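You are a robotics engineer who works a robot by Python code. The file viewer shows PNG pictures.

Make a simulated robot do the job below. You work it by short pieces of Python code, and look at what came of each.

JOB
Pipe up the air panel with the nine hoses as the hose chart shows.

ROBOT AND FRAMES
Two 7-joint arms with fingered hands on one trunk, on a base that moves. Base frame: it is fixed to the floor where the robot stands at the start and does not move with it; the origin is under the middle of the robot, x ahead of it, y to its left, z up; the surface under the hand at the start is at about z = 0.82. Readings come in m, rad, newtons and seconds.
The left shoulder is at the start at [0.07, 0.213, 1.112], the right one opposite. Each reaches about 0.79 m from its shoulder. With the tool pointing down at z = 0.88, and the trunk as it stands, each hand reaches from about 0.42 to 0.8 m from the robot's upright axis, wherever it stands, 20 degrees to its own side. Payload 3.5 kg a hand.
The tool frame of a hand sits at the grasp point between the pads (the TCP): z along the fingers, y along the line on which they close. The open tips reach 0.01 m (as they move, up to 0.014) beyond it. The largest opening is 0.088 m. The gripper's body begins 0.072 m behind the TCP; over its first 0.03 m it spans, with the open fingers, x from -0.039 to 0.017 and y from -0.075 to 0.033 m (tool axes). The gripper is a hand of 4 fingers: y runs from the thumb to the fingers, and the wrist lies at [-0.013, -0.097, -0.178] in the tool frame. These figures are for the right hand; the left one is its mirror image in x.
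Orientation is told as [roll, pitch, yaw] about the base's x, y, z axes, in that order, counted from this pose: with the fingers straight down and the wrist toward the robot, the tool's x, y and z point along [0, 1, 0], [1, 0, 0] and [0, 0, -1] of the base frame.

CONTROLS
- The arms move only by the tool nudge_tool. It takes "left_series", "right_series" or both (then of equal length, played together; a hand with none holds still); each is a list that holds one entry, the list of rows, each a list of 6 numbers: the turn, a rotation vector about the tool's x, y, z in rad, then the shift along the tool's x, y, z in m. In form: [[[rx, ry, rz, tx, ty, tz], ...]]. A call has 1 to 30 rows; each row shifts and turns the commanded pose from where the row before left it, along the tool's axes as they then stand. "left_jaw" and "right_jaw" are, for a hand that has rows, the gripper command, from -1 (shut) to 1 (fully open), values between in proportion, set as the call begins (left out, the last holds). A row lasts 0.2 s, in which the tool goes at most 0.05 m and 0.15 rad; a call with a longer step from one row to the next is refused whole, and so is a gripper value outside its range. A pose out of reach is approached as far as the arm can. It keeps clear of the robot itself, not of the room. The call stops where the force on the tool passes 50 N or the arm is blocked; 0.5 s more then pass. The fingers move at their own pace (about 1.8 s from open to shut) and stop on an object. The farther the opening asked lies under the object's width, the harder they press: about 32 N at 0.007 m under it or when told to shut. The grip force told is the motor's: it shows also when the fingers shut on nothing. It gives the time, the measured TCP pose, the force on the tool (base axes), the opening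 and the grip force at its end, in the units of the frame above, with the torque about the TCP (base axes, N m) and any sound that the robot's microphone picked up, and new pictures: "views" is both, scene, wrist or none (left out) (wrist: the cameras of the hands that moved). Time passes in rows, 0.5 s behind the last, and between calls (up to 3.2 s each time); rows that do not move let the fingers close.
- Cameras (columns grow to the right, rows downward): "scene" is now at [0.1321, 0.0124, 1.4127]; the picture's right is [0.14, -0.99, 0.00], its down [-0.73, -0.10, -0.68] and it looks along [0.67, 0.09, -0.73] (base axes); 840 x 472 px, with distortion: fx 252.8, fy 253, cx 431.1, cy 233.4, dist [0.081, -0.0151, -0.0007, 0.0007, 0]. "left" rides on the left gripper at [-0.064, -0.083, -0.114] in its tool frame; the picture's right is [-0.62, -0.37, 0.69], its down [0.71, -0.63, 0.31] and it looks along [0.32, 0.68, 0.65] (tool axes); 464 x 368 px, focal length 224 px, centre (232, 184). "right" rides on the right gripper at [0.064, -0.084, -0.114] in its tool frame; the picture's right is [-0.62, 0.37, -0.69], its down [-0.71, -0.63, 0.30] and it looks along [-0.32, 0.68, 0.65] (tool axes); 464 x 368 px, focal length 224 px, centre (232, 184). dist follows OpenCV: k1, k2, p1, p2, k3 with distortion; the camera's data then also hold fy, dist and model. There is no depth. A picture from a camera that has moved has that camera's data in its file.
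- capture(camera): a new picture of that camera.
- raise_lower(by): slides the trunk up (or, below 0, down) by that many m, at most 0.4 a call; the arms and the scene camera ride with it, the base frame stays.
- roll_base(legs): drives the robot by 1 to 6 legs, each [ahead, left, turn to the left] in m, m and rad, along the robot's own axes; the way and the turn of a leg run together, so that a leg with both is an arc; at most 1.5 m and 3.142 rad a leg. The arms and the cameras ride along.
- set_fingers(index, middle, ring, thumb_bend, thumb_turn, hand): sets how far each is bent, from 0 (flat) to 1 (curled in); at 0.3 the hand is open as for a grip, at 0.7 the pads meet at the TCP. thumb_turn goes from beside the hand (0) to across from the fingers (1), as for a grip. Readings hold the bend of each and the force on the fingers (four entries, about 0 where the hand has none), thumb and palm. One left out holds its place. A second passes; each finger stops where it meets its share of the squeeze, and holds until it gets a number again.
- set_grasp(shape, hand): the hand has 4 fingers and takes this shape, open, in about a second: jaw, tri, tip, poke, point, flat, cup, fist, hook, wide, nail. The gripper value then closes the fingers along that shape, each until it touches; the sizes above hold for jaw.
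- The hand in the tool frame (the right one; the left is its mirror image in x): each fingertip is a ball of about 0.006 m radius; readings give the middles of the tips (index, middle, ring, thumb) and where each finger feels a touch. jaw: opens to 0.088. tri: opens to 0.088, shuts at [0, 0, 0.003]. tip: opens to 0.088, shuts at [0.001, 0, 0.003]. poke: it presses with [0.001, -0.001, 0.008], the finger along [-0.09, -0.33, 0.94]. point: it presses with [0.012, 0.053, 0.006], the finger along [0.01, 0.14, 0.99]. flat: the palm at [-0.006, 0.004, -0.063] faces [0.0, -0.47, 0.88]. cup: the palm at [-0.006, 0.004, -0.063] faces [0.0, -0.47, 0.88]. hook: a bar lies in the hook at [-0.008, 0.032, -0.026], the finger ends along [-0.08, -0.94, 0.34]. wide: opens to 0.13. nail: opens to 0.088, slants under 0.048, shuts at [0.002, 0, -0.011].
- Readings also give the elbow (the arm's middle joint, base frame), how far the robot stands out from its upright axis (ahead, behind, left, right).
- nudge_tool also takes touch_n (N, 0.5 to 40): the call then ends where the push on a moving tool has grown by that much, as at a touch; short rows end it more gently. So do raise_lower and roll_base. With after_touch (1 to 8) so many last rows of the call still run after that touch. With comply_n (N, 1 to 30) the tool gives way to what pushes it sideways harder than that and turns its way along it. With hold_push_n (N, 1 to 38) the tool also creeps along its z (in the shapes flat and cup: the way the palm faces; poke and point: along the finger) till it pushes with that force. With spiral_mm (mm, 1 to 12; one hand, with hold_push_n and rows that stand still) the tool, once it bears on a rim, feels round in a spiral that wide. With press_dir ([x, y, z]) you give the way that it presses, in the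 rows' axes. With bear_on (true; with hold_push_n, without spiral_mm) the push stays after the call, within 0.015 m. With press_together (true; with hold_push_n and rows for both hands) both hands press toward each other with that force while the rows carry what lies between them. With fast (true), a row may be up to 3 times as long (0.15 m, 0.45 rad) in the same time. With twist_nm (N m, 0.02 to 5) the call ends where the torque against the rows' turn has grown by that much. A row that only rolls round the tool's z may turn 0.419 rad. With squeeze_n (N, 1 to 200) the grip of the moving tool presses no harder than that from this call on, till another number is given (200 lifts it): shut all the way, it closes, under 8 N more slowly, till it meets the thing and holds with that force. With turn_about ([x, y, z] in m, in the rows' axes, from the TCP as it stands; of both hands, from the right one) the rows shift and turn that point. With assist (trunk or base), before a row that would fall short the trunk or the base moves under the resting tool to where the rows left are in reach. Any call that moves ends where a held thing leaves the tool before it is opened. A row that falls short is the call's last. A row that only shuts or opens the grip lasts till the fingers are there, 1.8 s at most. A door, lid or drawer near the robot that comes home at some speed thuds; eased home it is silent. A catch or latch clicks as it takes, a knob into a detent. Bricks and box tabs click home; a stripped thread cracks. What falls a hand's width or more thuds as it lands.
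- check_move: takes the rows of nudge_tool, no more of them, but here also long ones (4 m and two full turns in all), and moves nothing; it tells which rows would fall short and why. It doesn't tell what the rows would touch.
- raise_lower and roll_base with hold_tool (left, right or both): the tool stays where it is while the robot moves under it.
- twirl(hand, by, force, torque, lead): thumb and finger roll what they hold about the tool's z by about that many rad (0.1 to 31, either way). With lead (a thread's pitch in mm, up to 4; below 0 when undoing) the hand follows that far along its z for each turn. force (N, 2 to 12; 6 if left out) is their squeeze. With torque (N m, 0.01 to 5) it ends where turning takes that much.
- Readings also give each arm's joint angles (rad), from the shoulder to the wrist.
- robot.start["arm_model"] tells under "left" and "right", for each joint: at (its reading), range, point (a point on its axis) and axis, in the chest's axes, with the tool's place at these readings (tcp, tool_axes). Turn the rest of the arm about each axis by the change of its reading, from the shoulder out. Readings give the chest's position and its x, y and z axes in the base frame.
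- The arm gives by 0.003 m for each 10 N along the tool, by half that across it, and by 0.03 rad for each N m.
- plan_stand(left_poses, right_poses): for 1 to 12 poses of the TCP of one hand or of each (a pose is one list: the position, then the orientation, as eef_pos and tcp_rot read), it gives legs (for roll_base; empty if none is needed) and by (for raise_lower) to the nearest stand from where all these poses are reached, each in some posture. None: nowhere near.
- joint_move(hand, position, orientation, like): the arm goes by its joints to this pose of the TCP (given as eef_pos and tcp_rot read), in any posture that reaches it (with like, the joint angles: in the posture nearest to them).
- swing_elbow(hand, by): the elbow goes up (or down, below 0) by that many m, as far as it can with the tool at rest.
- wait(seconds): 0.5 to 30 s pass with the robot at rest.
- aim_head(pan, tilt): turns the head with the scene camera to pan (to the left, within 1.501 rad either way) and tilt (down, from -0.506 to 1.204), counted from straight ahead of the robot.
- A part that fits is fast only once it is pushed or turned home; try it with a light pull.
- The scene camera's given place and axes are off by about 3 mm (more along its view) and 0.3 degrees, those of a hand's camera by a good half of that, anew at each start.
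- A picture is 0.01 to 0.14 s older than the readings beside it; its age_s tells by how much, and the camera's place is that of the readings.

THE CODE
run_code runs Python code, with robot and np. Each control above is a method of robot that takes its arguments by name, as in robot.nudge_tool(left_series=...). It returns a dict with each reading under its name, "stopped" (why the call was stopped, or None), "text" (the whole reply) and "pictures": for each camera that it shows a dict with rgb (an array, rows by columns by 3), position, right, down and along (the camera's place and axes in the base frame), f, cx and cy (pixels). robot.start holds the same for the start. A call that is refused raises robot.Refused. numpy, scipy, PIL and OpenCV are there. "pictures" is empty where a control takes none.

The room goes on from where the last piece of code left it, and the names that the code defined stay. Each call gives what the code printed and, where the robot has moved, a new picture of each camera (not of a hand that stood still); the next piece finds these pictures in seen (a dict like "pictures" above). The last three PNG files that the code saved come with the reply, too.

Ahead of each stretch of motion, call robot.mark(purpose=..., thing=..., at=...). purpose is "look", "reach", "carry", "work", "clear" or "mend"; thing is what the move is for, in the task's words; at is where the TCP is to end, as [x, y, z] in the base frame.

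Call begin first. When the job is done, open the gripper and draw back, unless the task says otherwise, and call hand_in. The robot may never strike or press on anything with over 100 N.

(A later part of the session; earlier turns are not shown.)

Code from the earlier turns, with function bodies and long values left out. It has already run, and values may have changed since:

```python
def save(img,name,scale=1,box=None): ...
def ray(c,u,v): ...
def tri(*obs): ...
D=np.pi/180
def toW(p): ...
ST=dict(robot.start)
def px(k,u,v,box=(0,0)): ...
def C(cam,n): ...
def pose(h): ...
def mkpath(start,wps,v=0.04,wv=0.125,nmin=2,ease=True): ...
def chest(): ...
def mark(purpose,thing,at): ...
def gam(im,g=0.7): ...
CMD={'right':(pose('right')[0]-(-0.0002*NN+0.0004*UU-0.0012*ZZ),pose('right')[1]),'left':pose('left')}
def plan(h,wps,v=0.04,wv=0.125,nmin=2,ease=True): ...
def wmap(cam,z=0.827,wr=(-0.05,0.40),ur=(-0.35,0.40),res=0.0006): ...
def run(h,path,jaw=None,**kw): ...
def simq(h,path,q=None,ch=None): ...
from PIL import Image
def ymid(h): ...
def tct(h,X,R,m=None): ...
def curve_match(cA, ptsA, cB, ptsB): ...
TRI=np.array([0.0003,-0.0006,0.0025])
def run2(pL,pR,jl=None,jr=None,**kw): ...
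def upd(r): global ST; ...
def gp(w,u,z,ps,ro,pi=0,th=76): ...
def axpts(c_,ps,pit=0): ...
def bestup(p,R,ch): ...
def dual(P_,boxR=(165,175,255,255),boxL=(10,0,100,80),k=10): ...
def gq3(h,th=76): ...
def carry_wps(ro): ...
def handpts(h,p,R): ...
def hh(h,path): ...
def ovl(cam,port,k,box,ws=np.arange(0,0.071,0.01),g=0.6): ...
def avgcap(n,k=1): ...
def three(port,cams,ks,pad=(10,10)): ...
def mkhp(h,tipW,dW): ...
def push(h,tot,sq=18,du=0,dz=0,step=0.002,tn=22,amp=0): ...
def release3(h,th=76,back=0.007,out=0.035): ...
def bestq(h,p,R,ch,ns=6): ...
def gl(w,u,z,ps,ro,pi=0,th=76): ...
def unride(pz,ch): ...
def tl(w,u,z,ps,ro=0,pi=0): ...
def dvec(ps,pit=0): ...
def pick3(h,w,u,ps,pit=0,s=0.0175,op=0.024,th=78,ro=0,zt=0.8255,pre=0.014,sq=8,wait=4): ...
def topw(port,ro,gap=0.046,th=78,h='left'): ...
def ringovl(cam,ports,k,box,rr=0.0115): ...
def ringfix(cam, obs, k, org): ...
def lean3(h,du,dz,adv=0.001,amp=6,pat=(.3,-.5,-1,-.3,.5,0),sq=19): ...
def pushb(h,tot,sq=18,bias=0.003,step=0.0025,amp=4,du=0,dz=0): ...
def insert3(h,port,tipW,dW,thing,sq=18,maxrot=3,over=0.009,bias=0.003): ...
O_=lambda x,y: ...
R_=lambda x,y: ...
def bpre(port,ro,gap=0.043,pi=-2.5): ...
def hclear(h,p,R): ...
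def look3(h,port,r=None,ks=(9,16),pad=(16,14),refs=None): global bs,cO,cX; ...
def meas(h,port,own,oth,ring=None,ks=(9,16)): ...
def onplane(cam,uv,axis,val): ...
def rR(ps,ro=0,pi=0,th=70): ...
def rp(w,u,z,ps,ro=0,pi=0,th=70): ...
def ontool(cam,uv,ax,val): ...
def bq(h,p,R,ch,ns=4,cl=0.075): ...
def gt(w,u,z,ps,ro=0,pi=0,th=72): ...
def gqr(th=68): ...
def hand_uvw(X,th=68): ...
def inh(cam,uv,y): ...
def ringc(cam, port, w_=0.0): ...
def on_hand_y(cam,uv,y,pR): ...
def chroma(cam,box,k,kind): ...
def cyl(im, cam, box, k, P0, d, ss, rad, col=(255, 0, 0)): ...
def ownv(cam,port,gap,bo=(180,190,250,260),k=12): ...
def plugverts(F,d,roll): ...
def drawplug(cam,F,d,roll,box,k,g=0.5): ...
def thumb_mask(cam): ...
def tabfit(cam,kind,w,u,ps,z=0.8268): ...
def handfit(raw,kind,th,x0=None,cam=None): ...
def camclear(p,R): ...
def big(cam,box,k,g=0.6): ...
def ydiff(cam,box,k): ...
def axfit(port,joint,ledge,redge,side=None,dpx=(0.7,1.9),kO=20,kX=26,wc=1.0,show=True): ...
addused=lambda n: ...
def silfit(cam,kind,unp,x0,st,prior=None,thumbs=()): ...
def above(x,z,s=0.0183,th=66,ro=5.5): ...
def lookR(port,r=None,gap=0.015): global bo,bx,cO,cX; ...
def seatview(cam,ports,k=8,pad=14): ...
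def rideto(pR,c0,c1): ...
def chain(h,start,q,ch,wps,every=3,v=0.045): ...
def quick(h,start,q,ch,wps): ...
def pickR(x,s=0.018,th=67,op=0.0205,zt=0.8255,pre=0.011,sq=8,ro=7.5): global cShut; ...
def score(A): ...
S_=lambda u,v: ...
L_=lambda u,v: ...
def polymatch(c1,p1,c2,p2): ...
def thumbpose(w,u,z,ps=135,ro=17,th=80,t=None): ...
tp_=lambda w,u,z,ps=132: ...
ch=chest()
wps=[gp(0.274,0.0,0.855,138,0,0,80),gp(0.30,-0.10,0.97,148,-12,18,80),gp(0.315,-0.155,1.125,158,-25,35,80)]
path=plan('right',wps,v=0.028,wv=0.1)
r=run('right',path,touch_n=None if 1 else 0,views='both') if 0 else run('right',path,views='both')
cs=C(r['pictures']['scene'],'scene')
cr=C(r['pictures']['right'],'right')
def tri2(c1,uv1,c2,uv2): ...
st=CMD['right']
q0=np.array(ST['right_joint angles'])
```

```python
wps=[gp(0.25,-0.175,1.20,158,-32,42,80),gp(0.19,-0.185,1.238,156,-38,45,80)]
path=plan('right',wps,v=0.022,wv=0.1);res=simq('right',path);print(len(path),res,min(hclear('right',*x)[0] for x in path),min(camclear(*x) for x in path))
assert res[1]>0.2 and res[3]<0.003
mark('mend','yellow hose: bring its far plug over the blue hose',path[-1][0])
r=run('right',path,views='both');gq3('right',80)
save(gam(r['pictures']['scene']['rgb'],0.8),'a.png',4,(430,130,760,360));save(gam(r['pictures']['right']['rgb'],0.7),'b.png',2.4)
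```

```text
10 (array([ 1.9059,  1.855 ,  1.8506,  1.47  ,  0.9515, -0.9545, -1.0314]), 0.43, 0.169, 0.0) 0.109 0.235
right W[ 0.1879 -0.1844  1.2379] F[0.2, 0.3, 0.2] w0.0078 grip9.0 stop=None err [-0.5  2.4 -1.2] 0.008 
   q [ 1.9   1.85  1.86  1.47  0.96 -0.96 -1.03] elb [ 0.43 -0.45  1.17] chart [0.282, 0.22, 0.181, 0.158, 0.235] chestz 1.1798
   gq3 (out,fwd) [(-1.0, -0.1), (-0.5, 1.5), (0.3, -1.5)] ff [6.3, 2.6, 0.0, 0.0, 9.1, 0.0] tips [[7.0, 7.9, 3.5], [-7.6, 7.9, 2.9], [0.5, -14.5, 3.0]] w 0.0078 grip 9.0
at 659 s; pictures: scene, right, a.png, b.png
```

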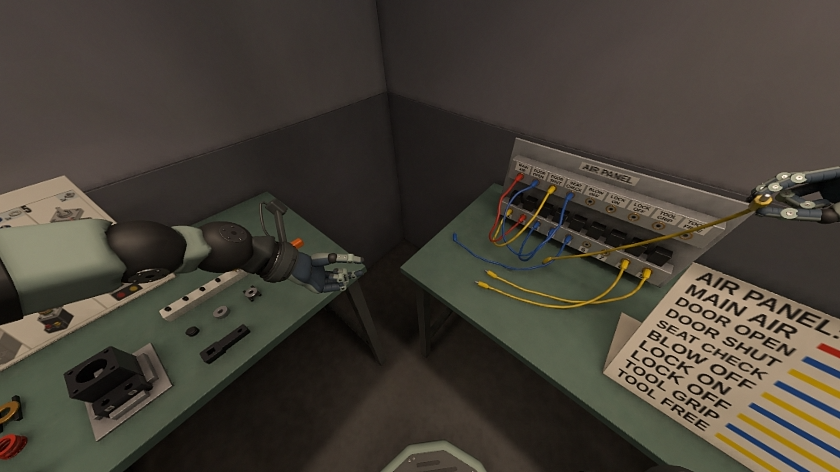

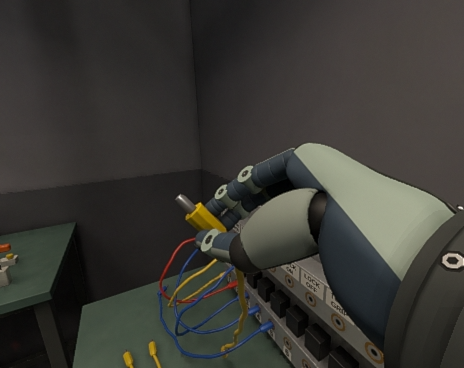

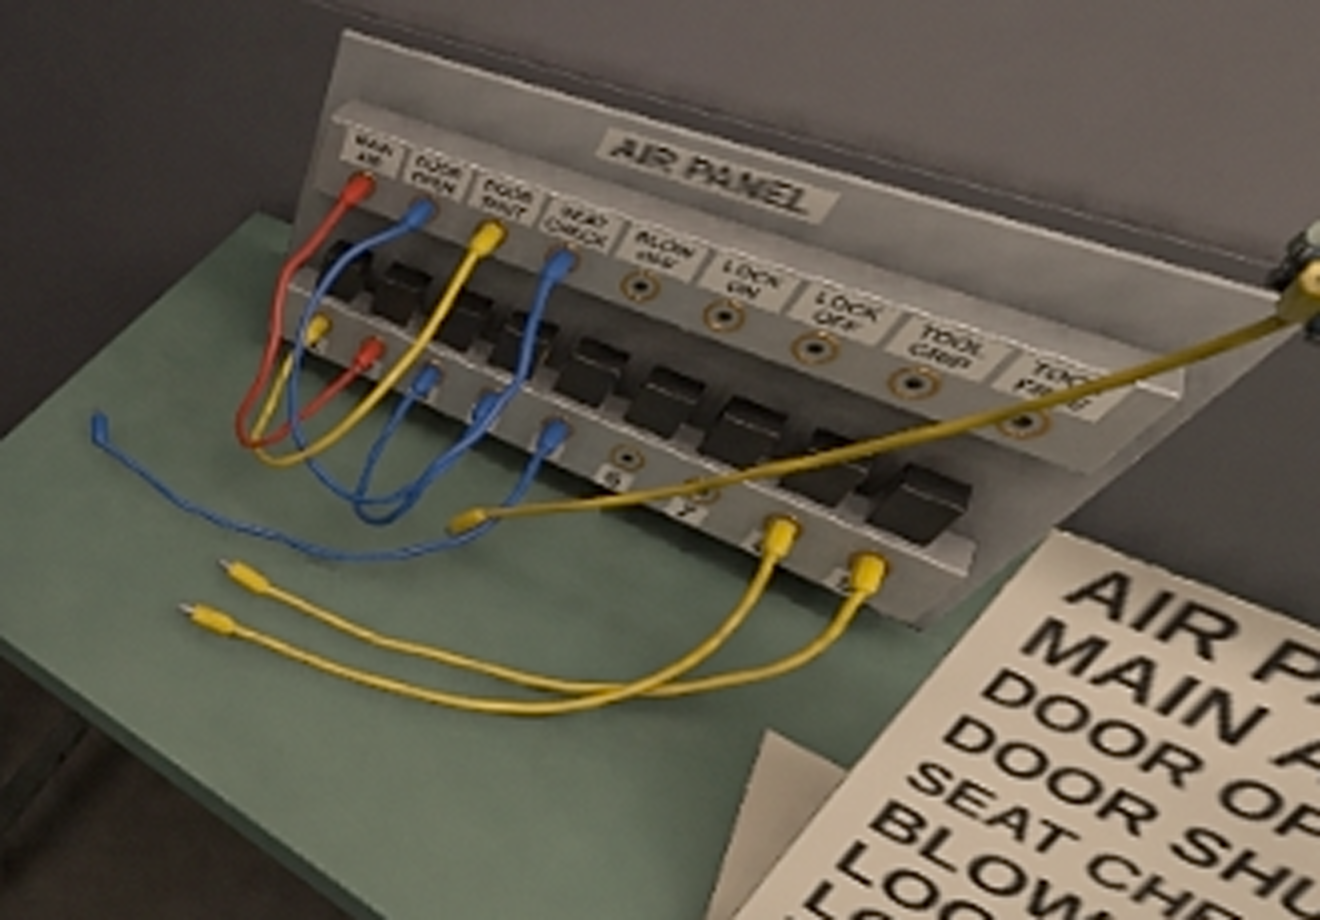

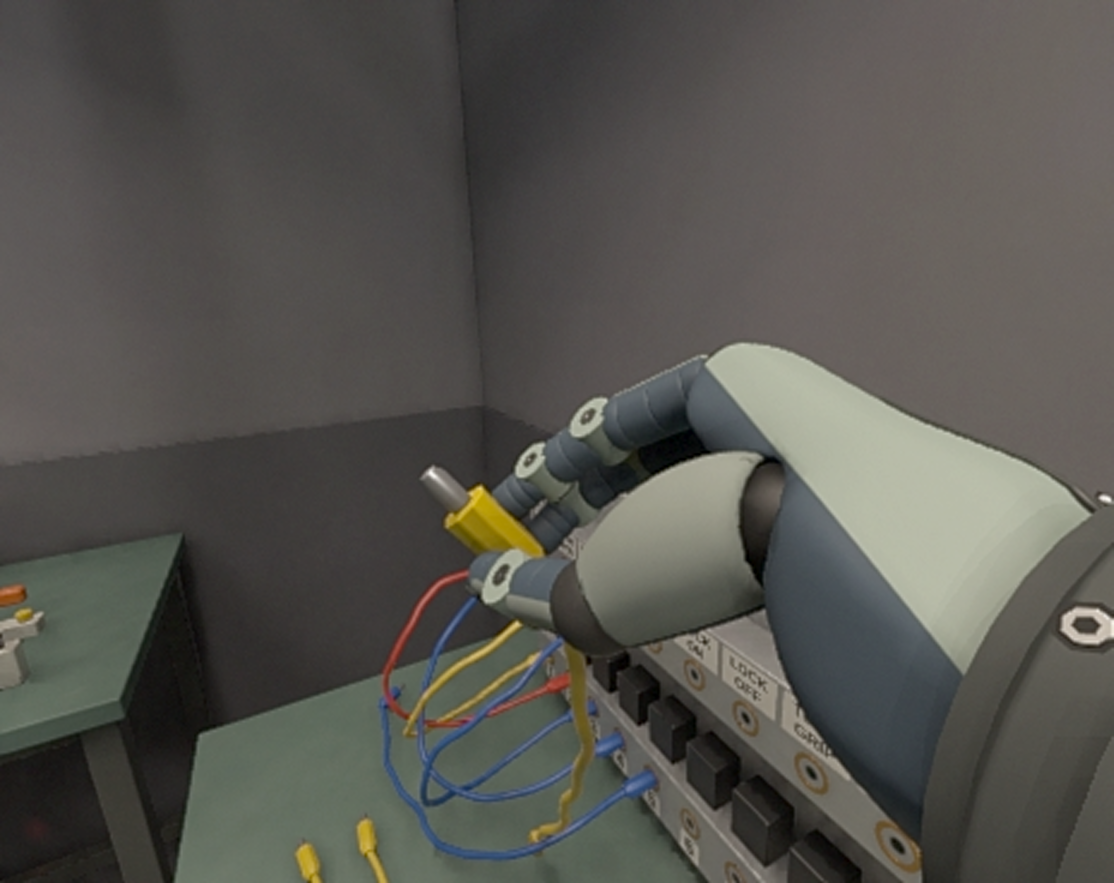

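```python
cs=C(r['pictures']['scene'],'scene');cr=C(r['pictures']['right'],'right')
save(np.hstack([big(cs,(530,242,570,277),18,0.8),big(cr,(205,330,245,365),18,0.8)]),'a.png')
Bj=tri2(cs,px(4,480,515,(430,130)),cr,px(2.4,535,833));print(Bj)
p,R=pose('right');Aj=toW(p+R@TRI)-0.014*np.array([np.cos(45*D)*0.91,np.cos(45*D)*0.41,np.sin(45*D)]);print(Aj,np.linalg.norm(Aj-Bj[0]))
st=CMD['right'];q0=np.array(ST['right_joint angles'])
for P_ in [(0.12,-0.07,1.34),(0.13,-0.10,1.33),(0.14,-0.08,1.35)]:
    out=[]
    for ps in (130,145,158,170):
        for ro in (-50,-38,-25):
            for pi in (45,60):
                e_,q_,m_,rot=quick('right',st,q0,ch,[gp(*P_,ps,ro,pi,80)])
                out.append((round(m_,2),ps,ro,pi,np.round(q_,2).tolist(),round(rot,2)))
    out.sort(key=lambda x:-x[0]+0.3*x[5]);print(P_);[print('   ',x) for x in out[:3]]
```

```text
(array([0.1095, 0.0119, 0.8756]), 0.0013)
[ 0.1805 -0.1866  1.2269] 0.40972142870022804
(0.12, -0.07, 1.34)
    (np.float64(0.72), 158, -50, 60, [2.14, 1.56, 1.58, 1.41, 0.52, -0.64, -0.45], np.float64(0.32))
    (np.float64(0.76), 145, -50, 60, [2.2, 1.66, 1.57, 1.65, 0.54, -0.29, -0.4], np.float64(0.46))
    (np.float64(0.67), 158, -50, 45, [2.06, 1.51, 1.74, 1.34, 0.66, -0.67, -0.78], np.float64(0.19))
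(0.13, -0.1, 1.33)
    (np.float64(0.69), 158, -50, 60, [2.16, 1.64, 1.6, 1.44, 0.58, -0.68, -0.49], np.float64(0.32))
    (np.float64(0.73), 145, -50, 60, [2.22, 1.75, 1.6, 1.68, 0.58, -0.33, -0.42], np.float64(0.46))
    (np.float64(0.64), 158, -50, 45, [2.05, 1.6, 1.77, 1.38, 0.7, -0.7, -0.8], np.float64(0.19))
(0.14, -0.08, 1.35)
    (np.float64(0.69), 158, -50, 60, [2.16, 1.61, 1.64, 1.48, 0.6, -0.61, -0.44], np.float64(0.32))
    (np.float64(0.73), 145, -50, 60, [2.22, 1.7, 1.64, 1.71, 0.61, -0.27, -0.37], np.float64(0.46))
    (np.float64(0.64), 158, -50, 45, [2.08, 1.56, 1.79, 1.41, 0.72, -0.64, -0.75], np.float64(0.19))
at 659 s; pictures: a.png
```

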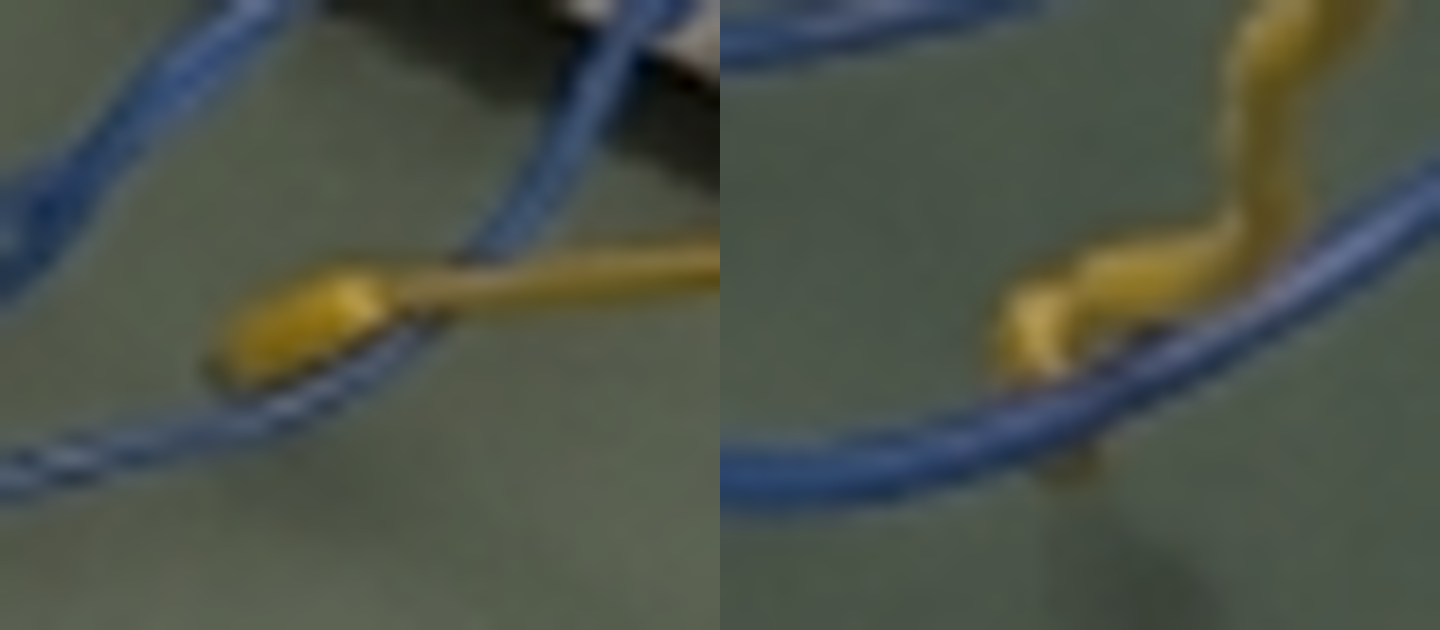

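```python
wps=[gp(0.15,-0.11,1.295,157,-43,52,80),gp(0.125,-0.056,1.345,157,-46,58,80)]
path=plan('right',wps,v=0.02,wv=0.1);res=simq('right',path);print(len(path),res)
assert res[1]>0.2 and res[3]<0.003
mark('mend','yellow hose: lift its far plug over the blue hose',path[-1][0])
r=run('right',path,views='both');gq3('right',80)
save(gam(r['pictures']['scene']['rgb'],0.8),'a.png',4,(430,130,760,360));save(gam(r['pictures']['right']['rgb'],0.7),'b.png',2.4)
```

```text
11 (array([ 2.0454,  1.4863,  1.7418,  1.3381,  0.6462, -0.6669, -0.5357]), 0.53, 0.184, 0.0)
right W[ 0.1224 -0.0561  1.3463] F[-0.5, -0.2, -0.5] w0.0078 grip8.6 stop=None err [-1.1  1.9  0.8] 0.005 
   q [ 2.06  1.49  1.73  1.35  0.64 -0.66 -0.52] elb [ 0.36 -0.38  1.21] chart [0.24, 0.223, 0.251, 0.251, 0.313] chestz 1.1798
   gq3 (out,fwd) [(0.3, 0.7), (-0.1, -0.3), (0.0, 0.3)] ff [5.8, 3.6, 0.1, 0.0, 9.3, 0.1] tips [[6.2, 7.4, 2.6], [-6.8, 8.6, 3.4], [0.0, -13.6, 2.5]] w 0.0078 grip 8.6
at 662 s; pictures: scene, right, a.png, b.png
```

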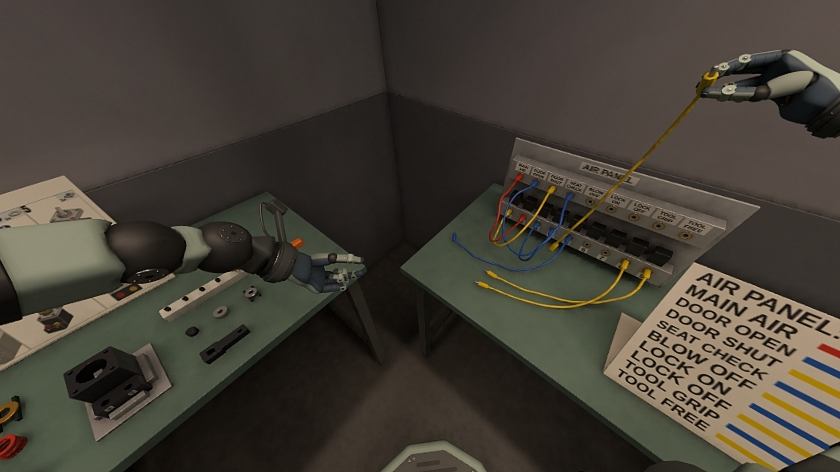

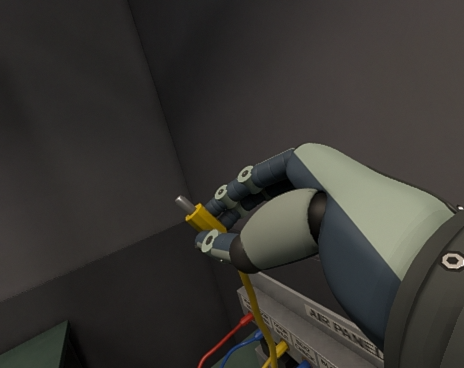

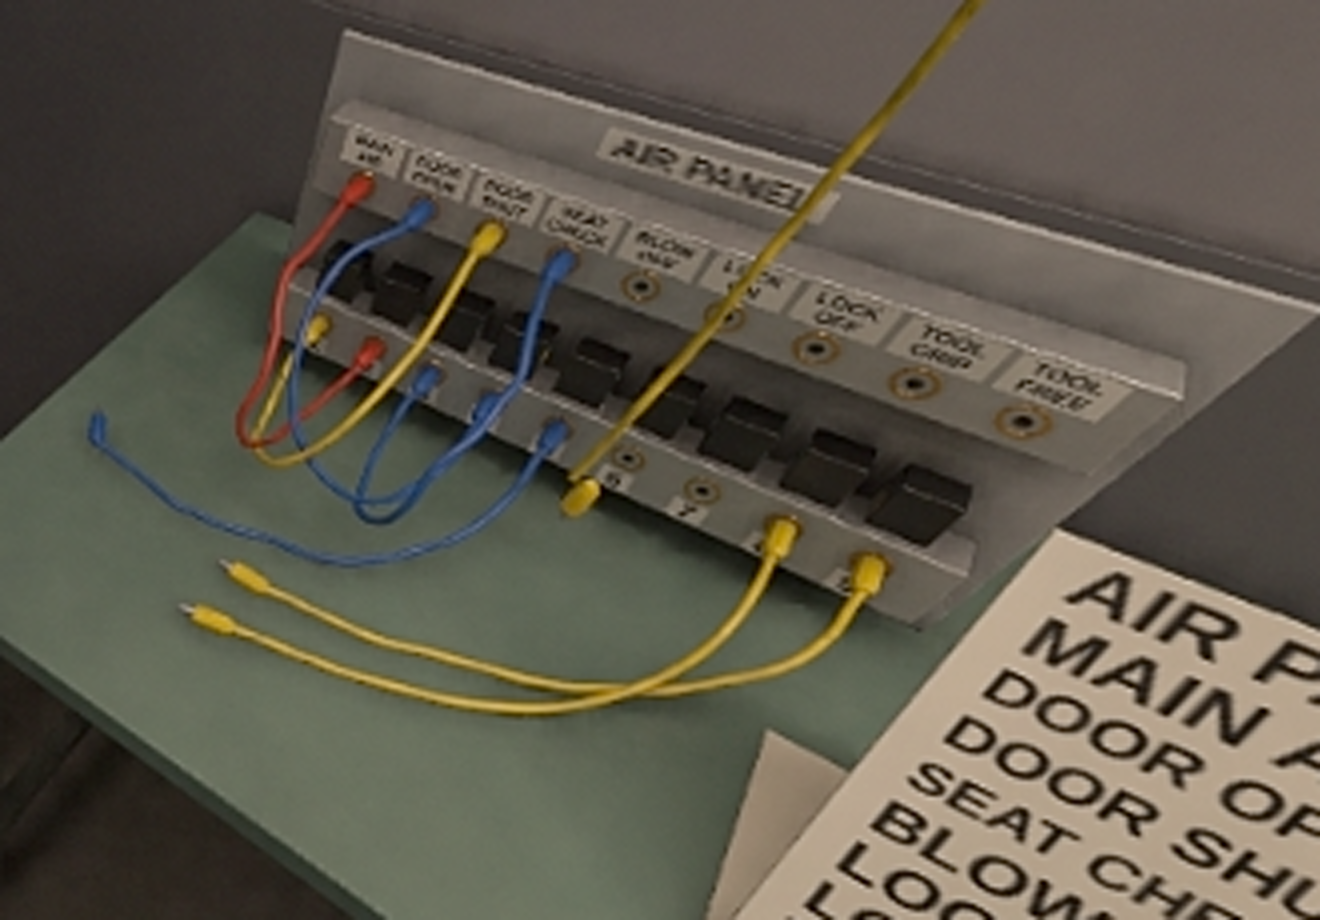

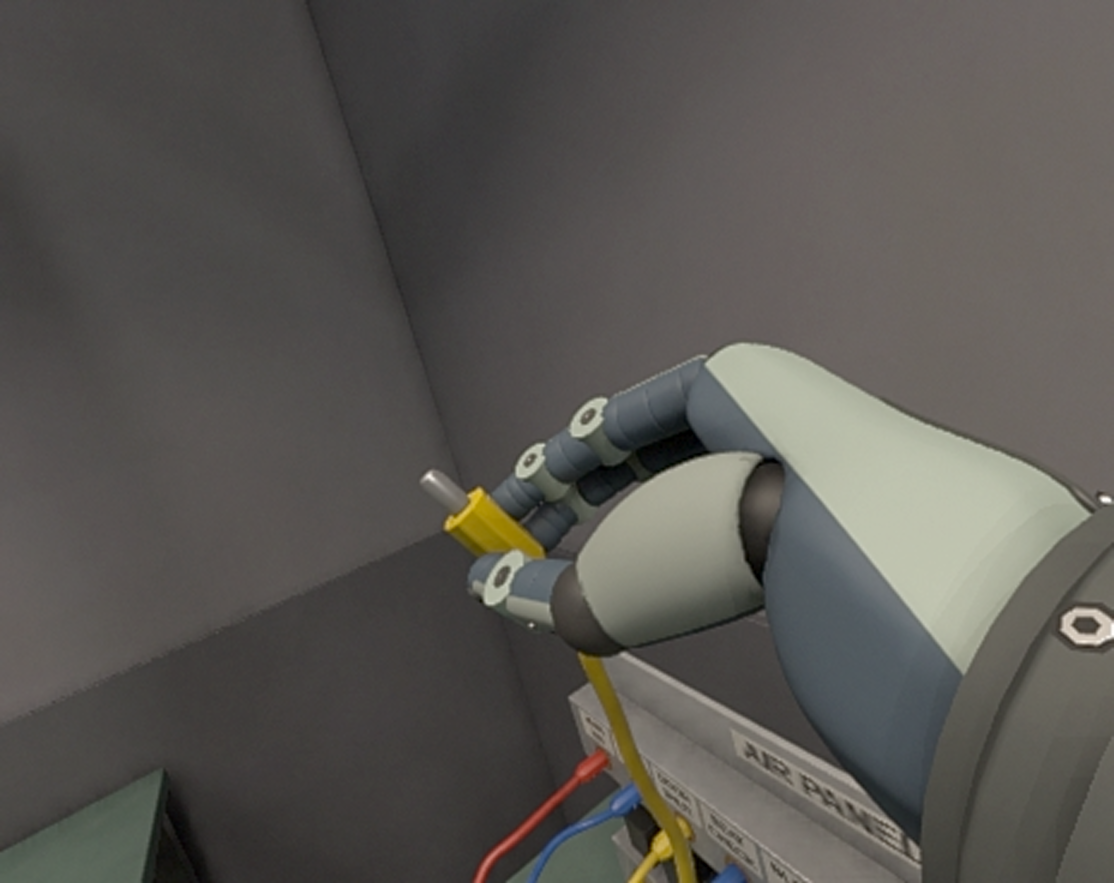

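```python
wps=[gp(0.128,-0.056,1.295,157,-44,55,80),gp(0.20,-0.058,1.245,158,-38,48,80),gp(0.28,-0.06,1.18,158,-28,40,80),gp(0.35,-0.055,1.10,158,-18,33,80)]
path=plan('right',wps,v=0.022,wv=0.1);res=simq('right',path);print(len(path),res)
wps2=[gp(0.365,0.0,0.99,140,-10,20,80),gp(0.35,0.075,0.89,115,-3,6,80),gp(0.338,0.12,0.838,100,0,0,80)]
p2=mkpath(path[-1],wps2,v=0.03,wv=0.12);print(len(p2),simq('right',p2,q=res[0]))
assert res[1]>0.2 and res[3]<0.003
mark('mend','yellow hose: lay its far plug on the bench',path[-1][0])
r=run('right',path,views='both');gq3('right',80)
save(gam(r['pictures']['scene']['rgb'],0.8),'a.png',4,(430,130,760,360));save(gam(r['pictures']['right']['rgb'],0.7),'b.png',2.4)
Image.fromarray(wmap(C(r['pictures']['scene'],'scene'),wr=(-0.05,0.42),ur=(-0.30,0.40),res=0.0006)).save('c.png')
```

```text
18 (array([ 1.8278,  1.9542,  1.6033,  2.2706,  0.6922, -0.5671, -0.8946]), 0.24, 0.177, 0.0)
12 (array([1.5537, 0.5182, 1.1963, 1.9261, 1.3921, 0.7929, 0.5687]), 0.02, 0.176, 0.012)
right W[ 0.3488 -0.055   1.1016] F[0.9, -0.8, 0.0] w0.0079 grip9.5 stop=None err [ 0.6  0.9 -0.1] 0.006 
   q [ 1.77  1.96  1.65  2.27  0.67 -0.57 -0.88] elb [ 0.46 -0.47  1.17] chart [0.302, 0.228, 0.183, 0.182, 0.257] chestz 1.179
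   gq3 (out,fwd) [(0.1, 0.5), (-0.4, 0.0), (0.5, 0.2)] ff [5.7, 3.5, 0.0, 0.1, 9.3, 0.0] tips [[6.2, 7.4, 2.6], [-6.8, 8.6, 3.4], [0.0, -13.6, 2.5]] w 0.0079 grip 9.5
at 666 s; pictures: scene, right, a.png, b.png, c.png
```

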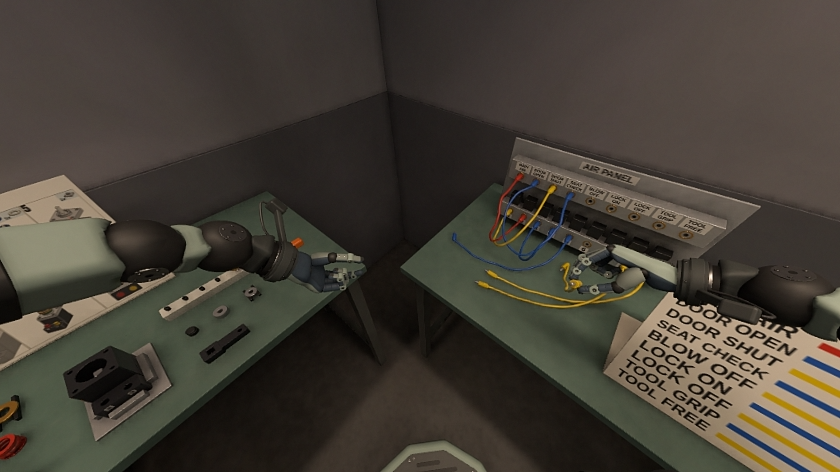

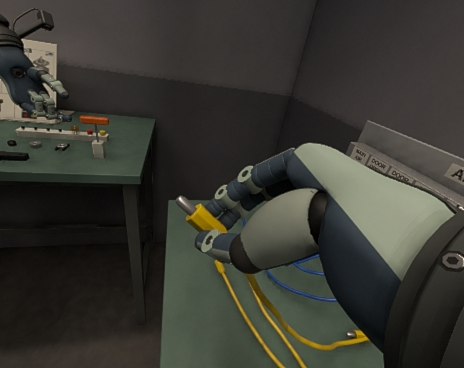

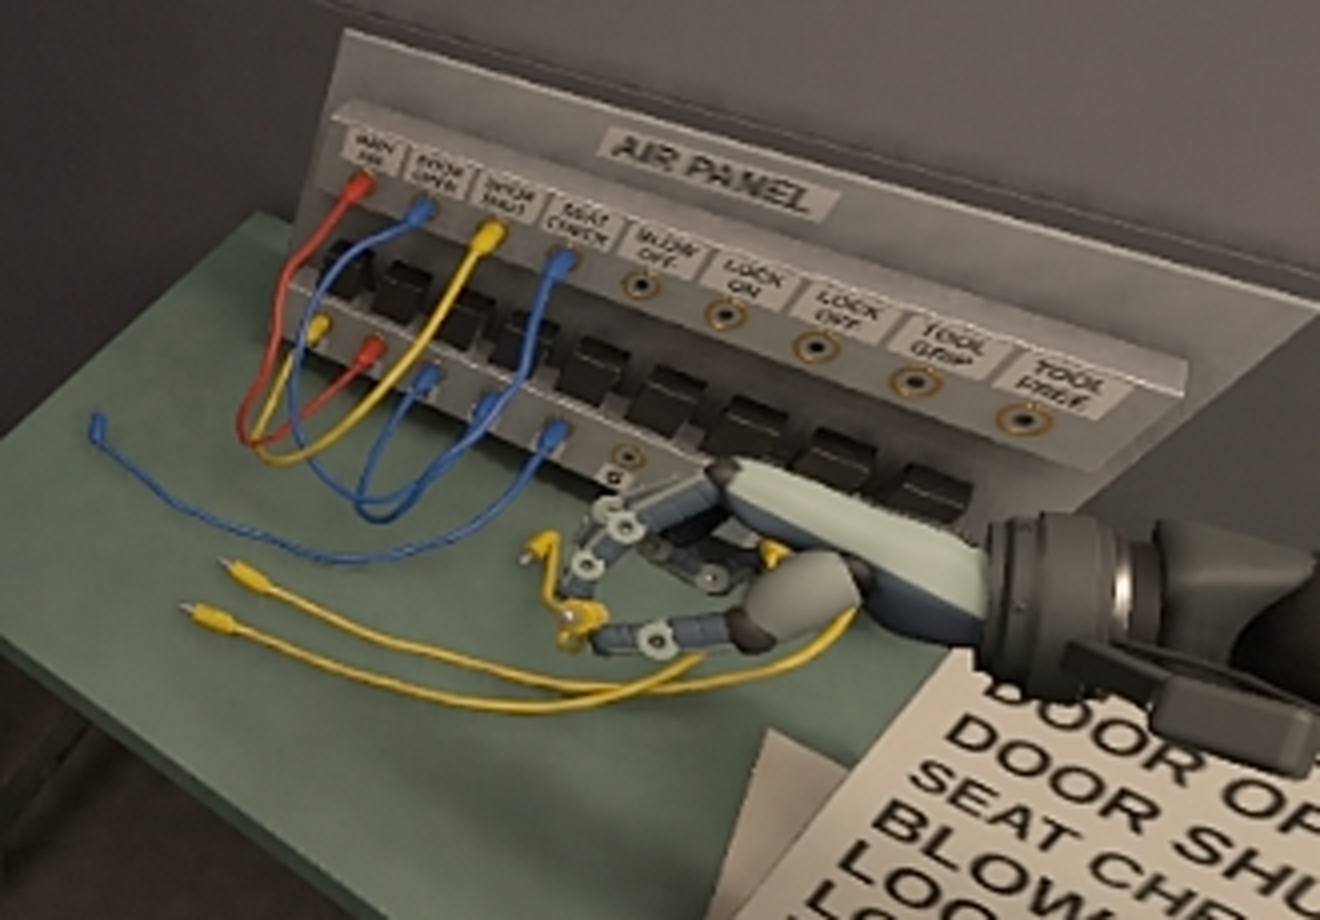

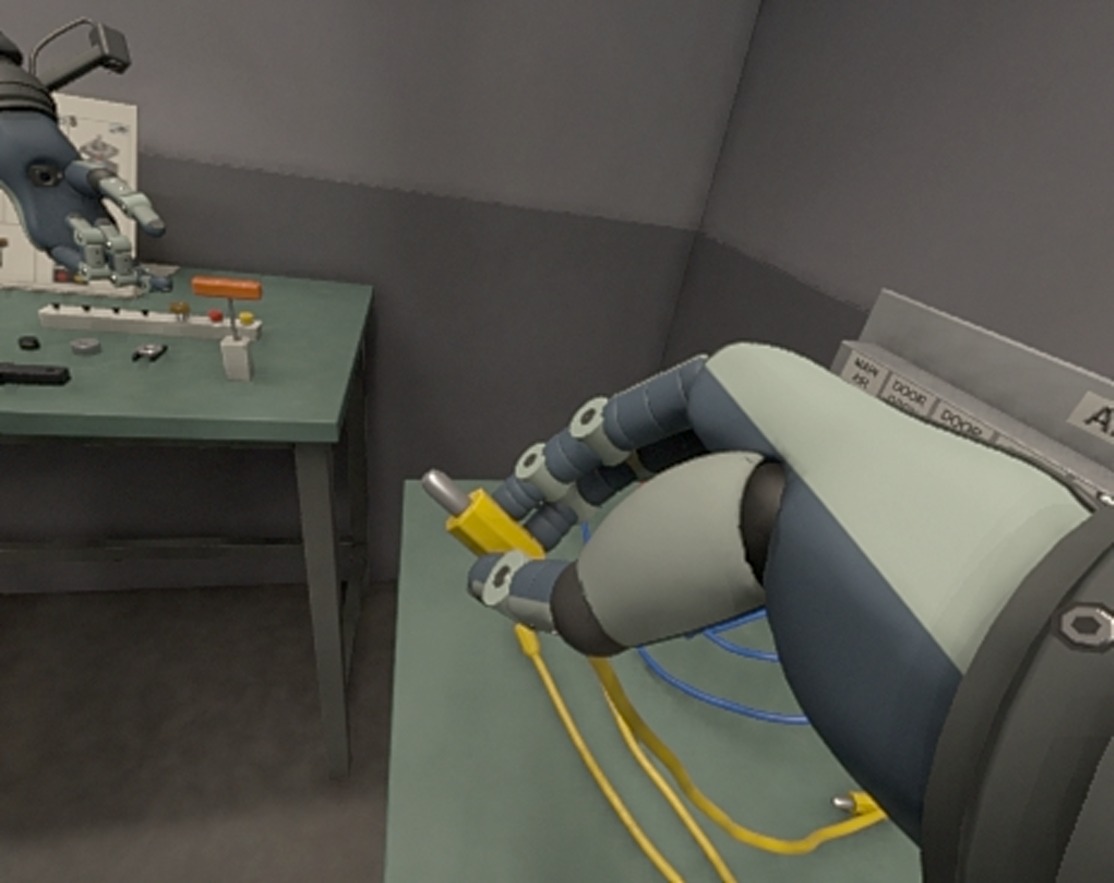

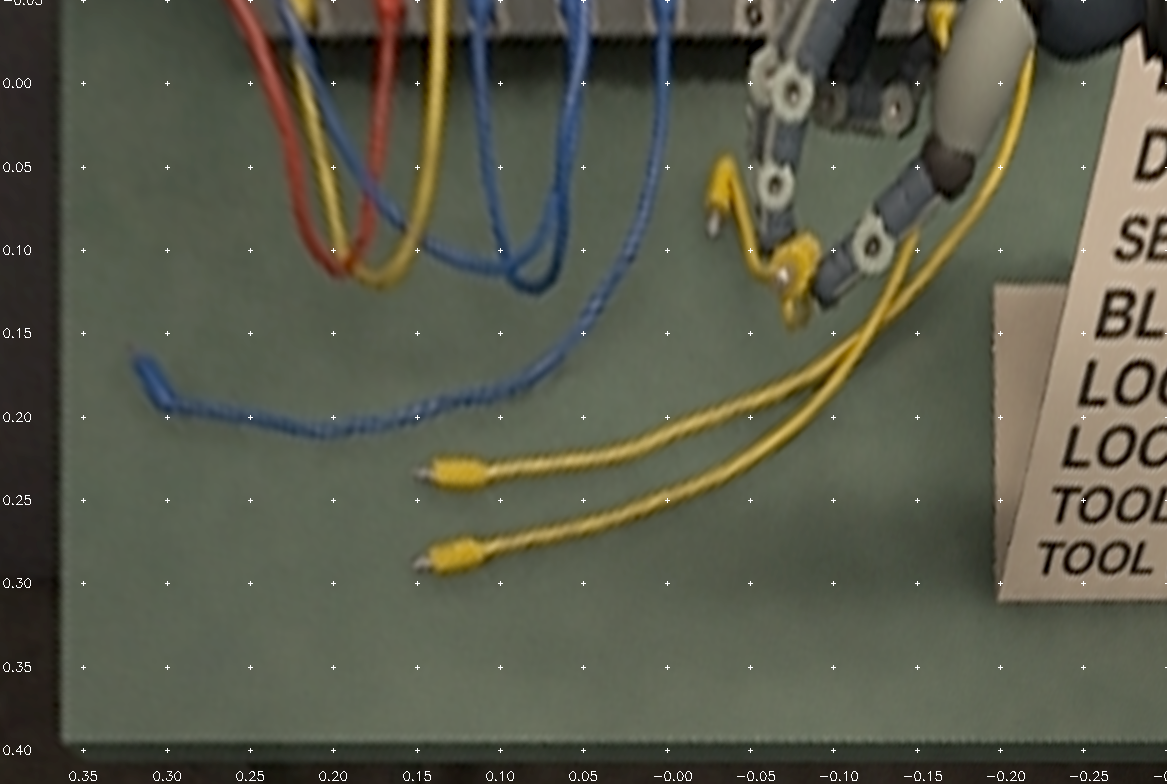

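```python
st=CMD['right'];q0=np.array(ST['right_joint angles']);ch=chest()
def search(st,q0,P_,pss,ros,pis,n=4,lam=0.15,ch=ch):
    out=[]
    for ps in pss:
        for ro in ros:
            for pi in pis:
                e_,q_,m_,rot=quick('right',st,q0,ch,[gp(*P_,ps,ro,pi,80)])
                out.append((round(float(m_),2),ps,ro,pi,np.round(q_,2).tolist(),round(float(rot),2),e_,q_))
    out.sort(key=lambda x:-min(x[0],0.4)+lam*x[5]);print(P_);[print('   ',x[:6]) for x in out[:n]];return out[0]
b1=search(st,q0,(0.43,-0.05,1.125),(160,175,190),(-20,0,15),(35,50,65))
b2=search(b1[6],b1[7],(0.485,0.04,1.0),(150,165,180),(-20,0,15),(20,35,50))
b3=search(b2[6],b2[7],(0.46,0.15,0.88),(120,140,160),(-15,0,15),(0,15,30))
b4=search(b3[6],b3[7],(0.34,0.12,0.83),(100,115,130,145),(0,),(0,))
```

```text
(0.43, -0.05, 1.125)
    (0.3, 175, 0, 50, [1.73, 1.64, 1.7, 2.14, 0.83, -1.03, -0.77], 0.63)
    (0.33, 190, 0, 50, [1.71, 1.43, 1.73, 1.97, 1.1, -1.18, -1.08], 0.85)
    (0.35, 175, 15, 65, [1.66, 1.43, 1.64, 1.93, 0.95, -1.29, -0.84], 0.99)
    (0.35, 190, 0, 65, [1.65, 1.44, 1.59, 1.93, 0.82, -1.32, -0.86], 0.99)
(0.485, 0.04, 1.0)
    (0.4, 180, 15, 50, [1.54, 1.11, 1.48, 1.97, 0.77, -0.81, -0.93], 0.33)
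    (0.33, 180, 0, 50, [1.49, 1.31, 1.42, 2.14, 0.48, -0.65, -0.89], 0.09)
    (0.32, 165, 15, 50, [1.52, 1.29, 1.46, 2.15, 0.6, -0.61, -0.73], 0.17)
    (0.35, 180, 15, 35, [1.61, 1.1, 1.57, 2.11, 0.93, -0.6, -0.93], 0.42)
(0.46, 0.15, 0.88)
    (0.59, 160, 15, 30, [1.41, 0.84, 1.41, 1.84, 0.64, -0.16, -0.84], 0.49)
    (0.49, 160, 0, 30, [1.28, 0.98, 1.43, 2.02, 0.38, 0.08, -0.95], 0.65)
    (0.53, 160, 15, 15, [1.53, 0.74, 1.38, 1.93, 0.82, 0.08, -0.75], 0.7)
    (0.46, 140, 15, 30, [1.35, 0.93, 1.43, 2.05, 0.57, 0.2, -0.57], 0.78)
(0.34, 0.12, 0.83)
    (0.56, 145, 0, 0, [1.41, 0.94, 1.3, 1.96, 0.59, 0.54, -0.95], 0.67)
    (0.51, 130, 0, 0, [1.42, 0.87, 1.31, 1.99, 0.76, 0.75, -0.58], 0.82)
    (0.37, 115, 0, 0, [1.44, 0.72, 1.32, 1.98, 1.09, 0.87, -0.04], 1.02)
    (0.02, 100, 0, 0, [1.46, 0.54, 1.31, 1.9, 1.44, 0.85, 0.52], 1.24)
at 666 s; pictures: none, as the robot has not moved
```

```python
path=plan('right',[gp(0.425,-0.07,1.115,175,0,50,80)],v=0.015,wv=0.08);res=simq('right',path);print(len(path),res)
assert res[1]>0.2 and res[3]<0.003
mark('mend','yellow hose: turn its lying plug toward the panel',path[-1][0])
r=run('right',path,views='both');gq3('right',80)
save(gam(r['pictures']['scene']['rgb'],0.8),'a.png',4,(430,130,760,360));save(gam(r['pictures']['right']['rgb'],0.7),'b.png',2.4)
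Image.fromarray(wmap(C(r['pictures']['scene'],'scene'),wr=(-0.05,0.42),ur=(-0.30,0.40),res=0.0006)).save('c.png')
```

```text
10 (array([ 1.7179,  1.6934,  1.696 ,  2.1258,  0.8901, -1.0649, -0.8639]), 0.26, 0.161, 0.0)
right W[ 0.4216 -0.0699  1.116 ] F[0.0, -0.8, -0.4] w0.0079 grip9.0 stop=None err [-1.  -0.3  0. ] 0.002 
   q [ 1.74  1.7   1.69  2.13  0.9  -1.07 -0.87] elb [ 0.4  -0.42  1.18] chart [0.257, 0.211, 0.163, 0.163, 0.258] chestz 1.179
   gq3 (out,fwd) [(0.7, 0.7), (-0.8, -0.1), (-0.3, 0.5)] ff [5.7, 3.6, 0.0, 0.0, 9.3, 0.0] tips [[6.2, 7.4, 2.6], [-6.8, 8.6, 3.4], [0.0, -13.6, 2.5]] w 0.0079 grip 9.0
at 669 s; pictures: scene, right, a.png, b.png, c.png
```

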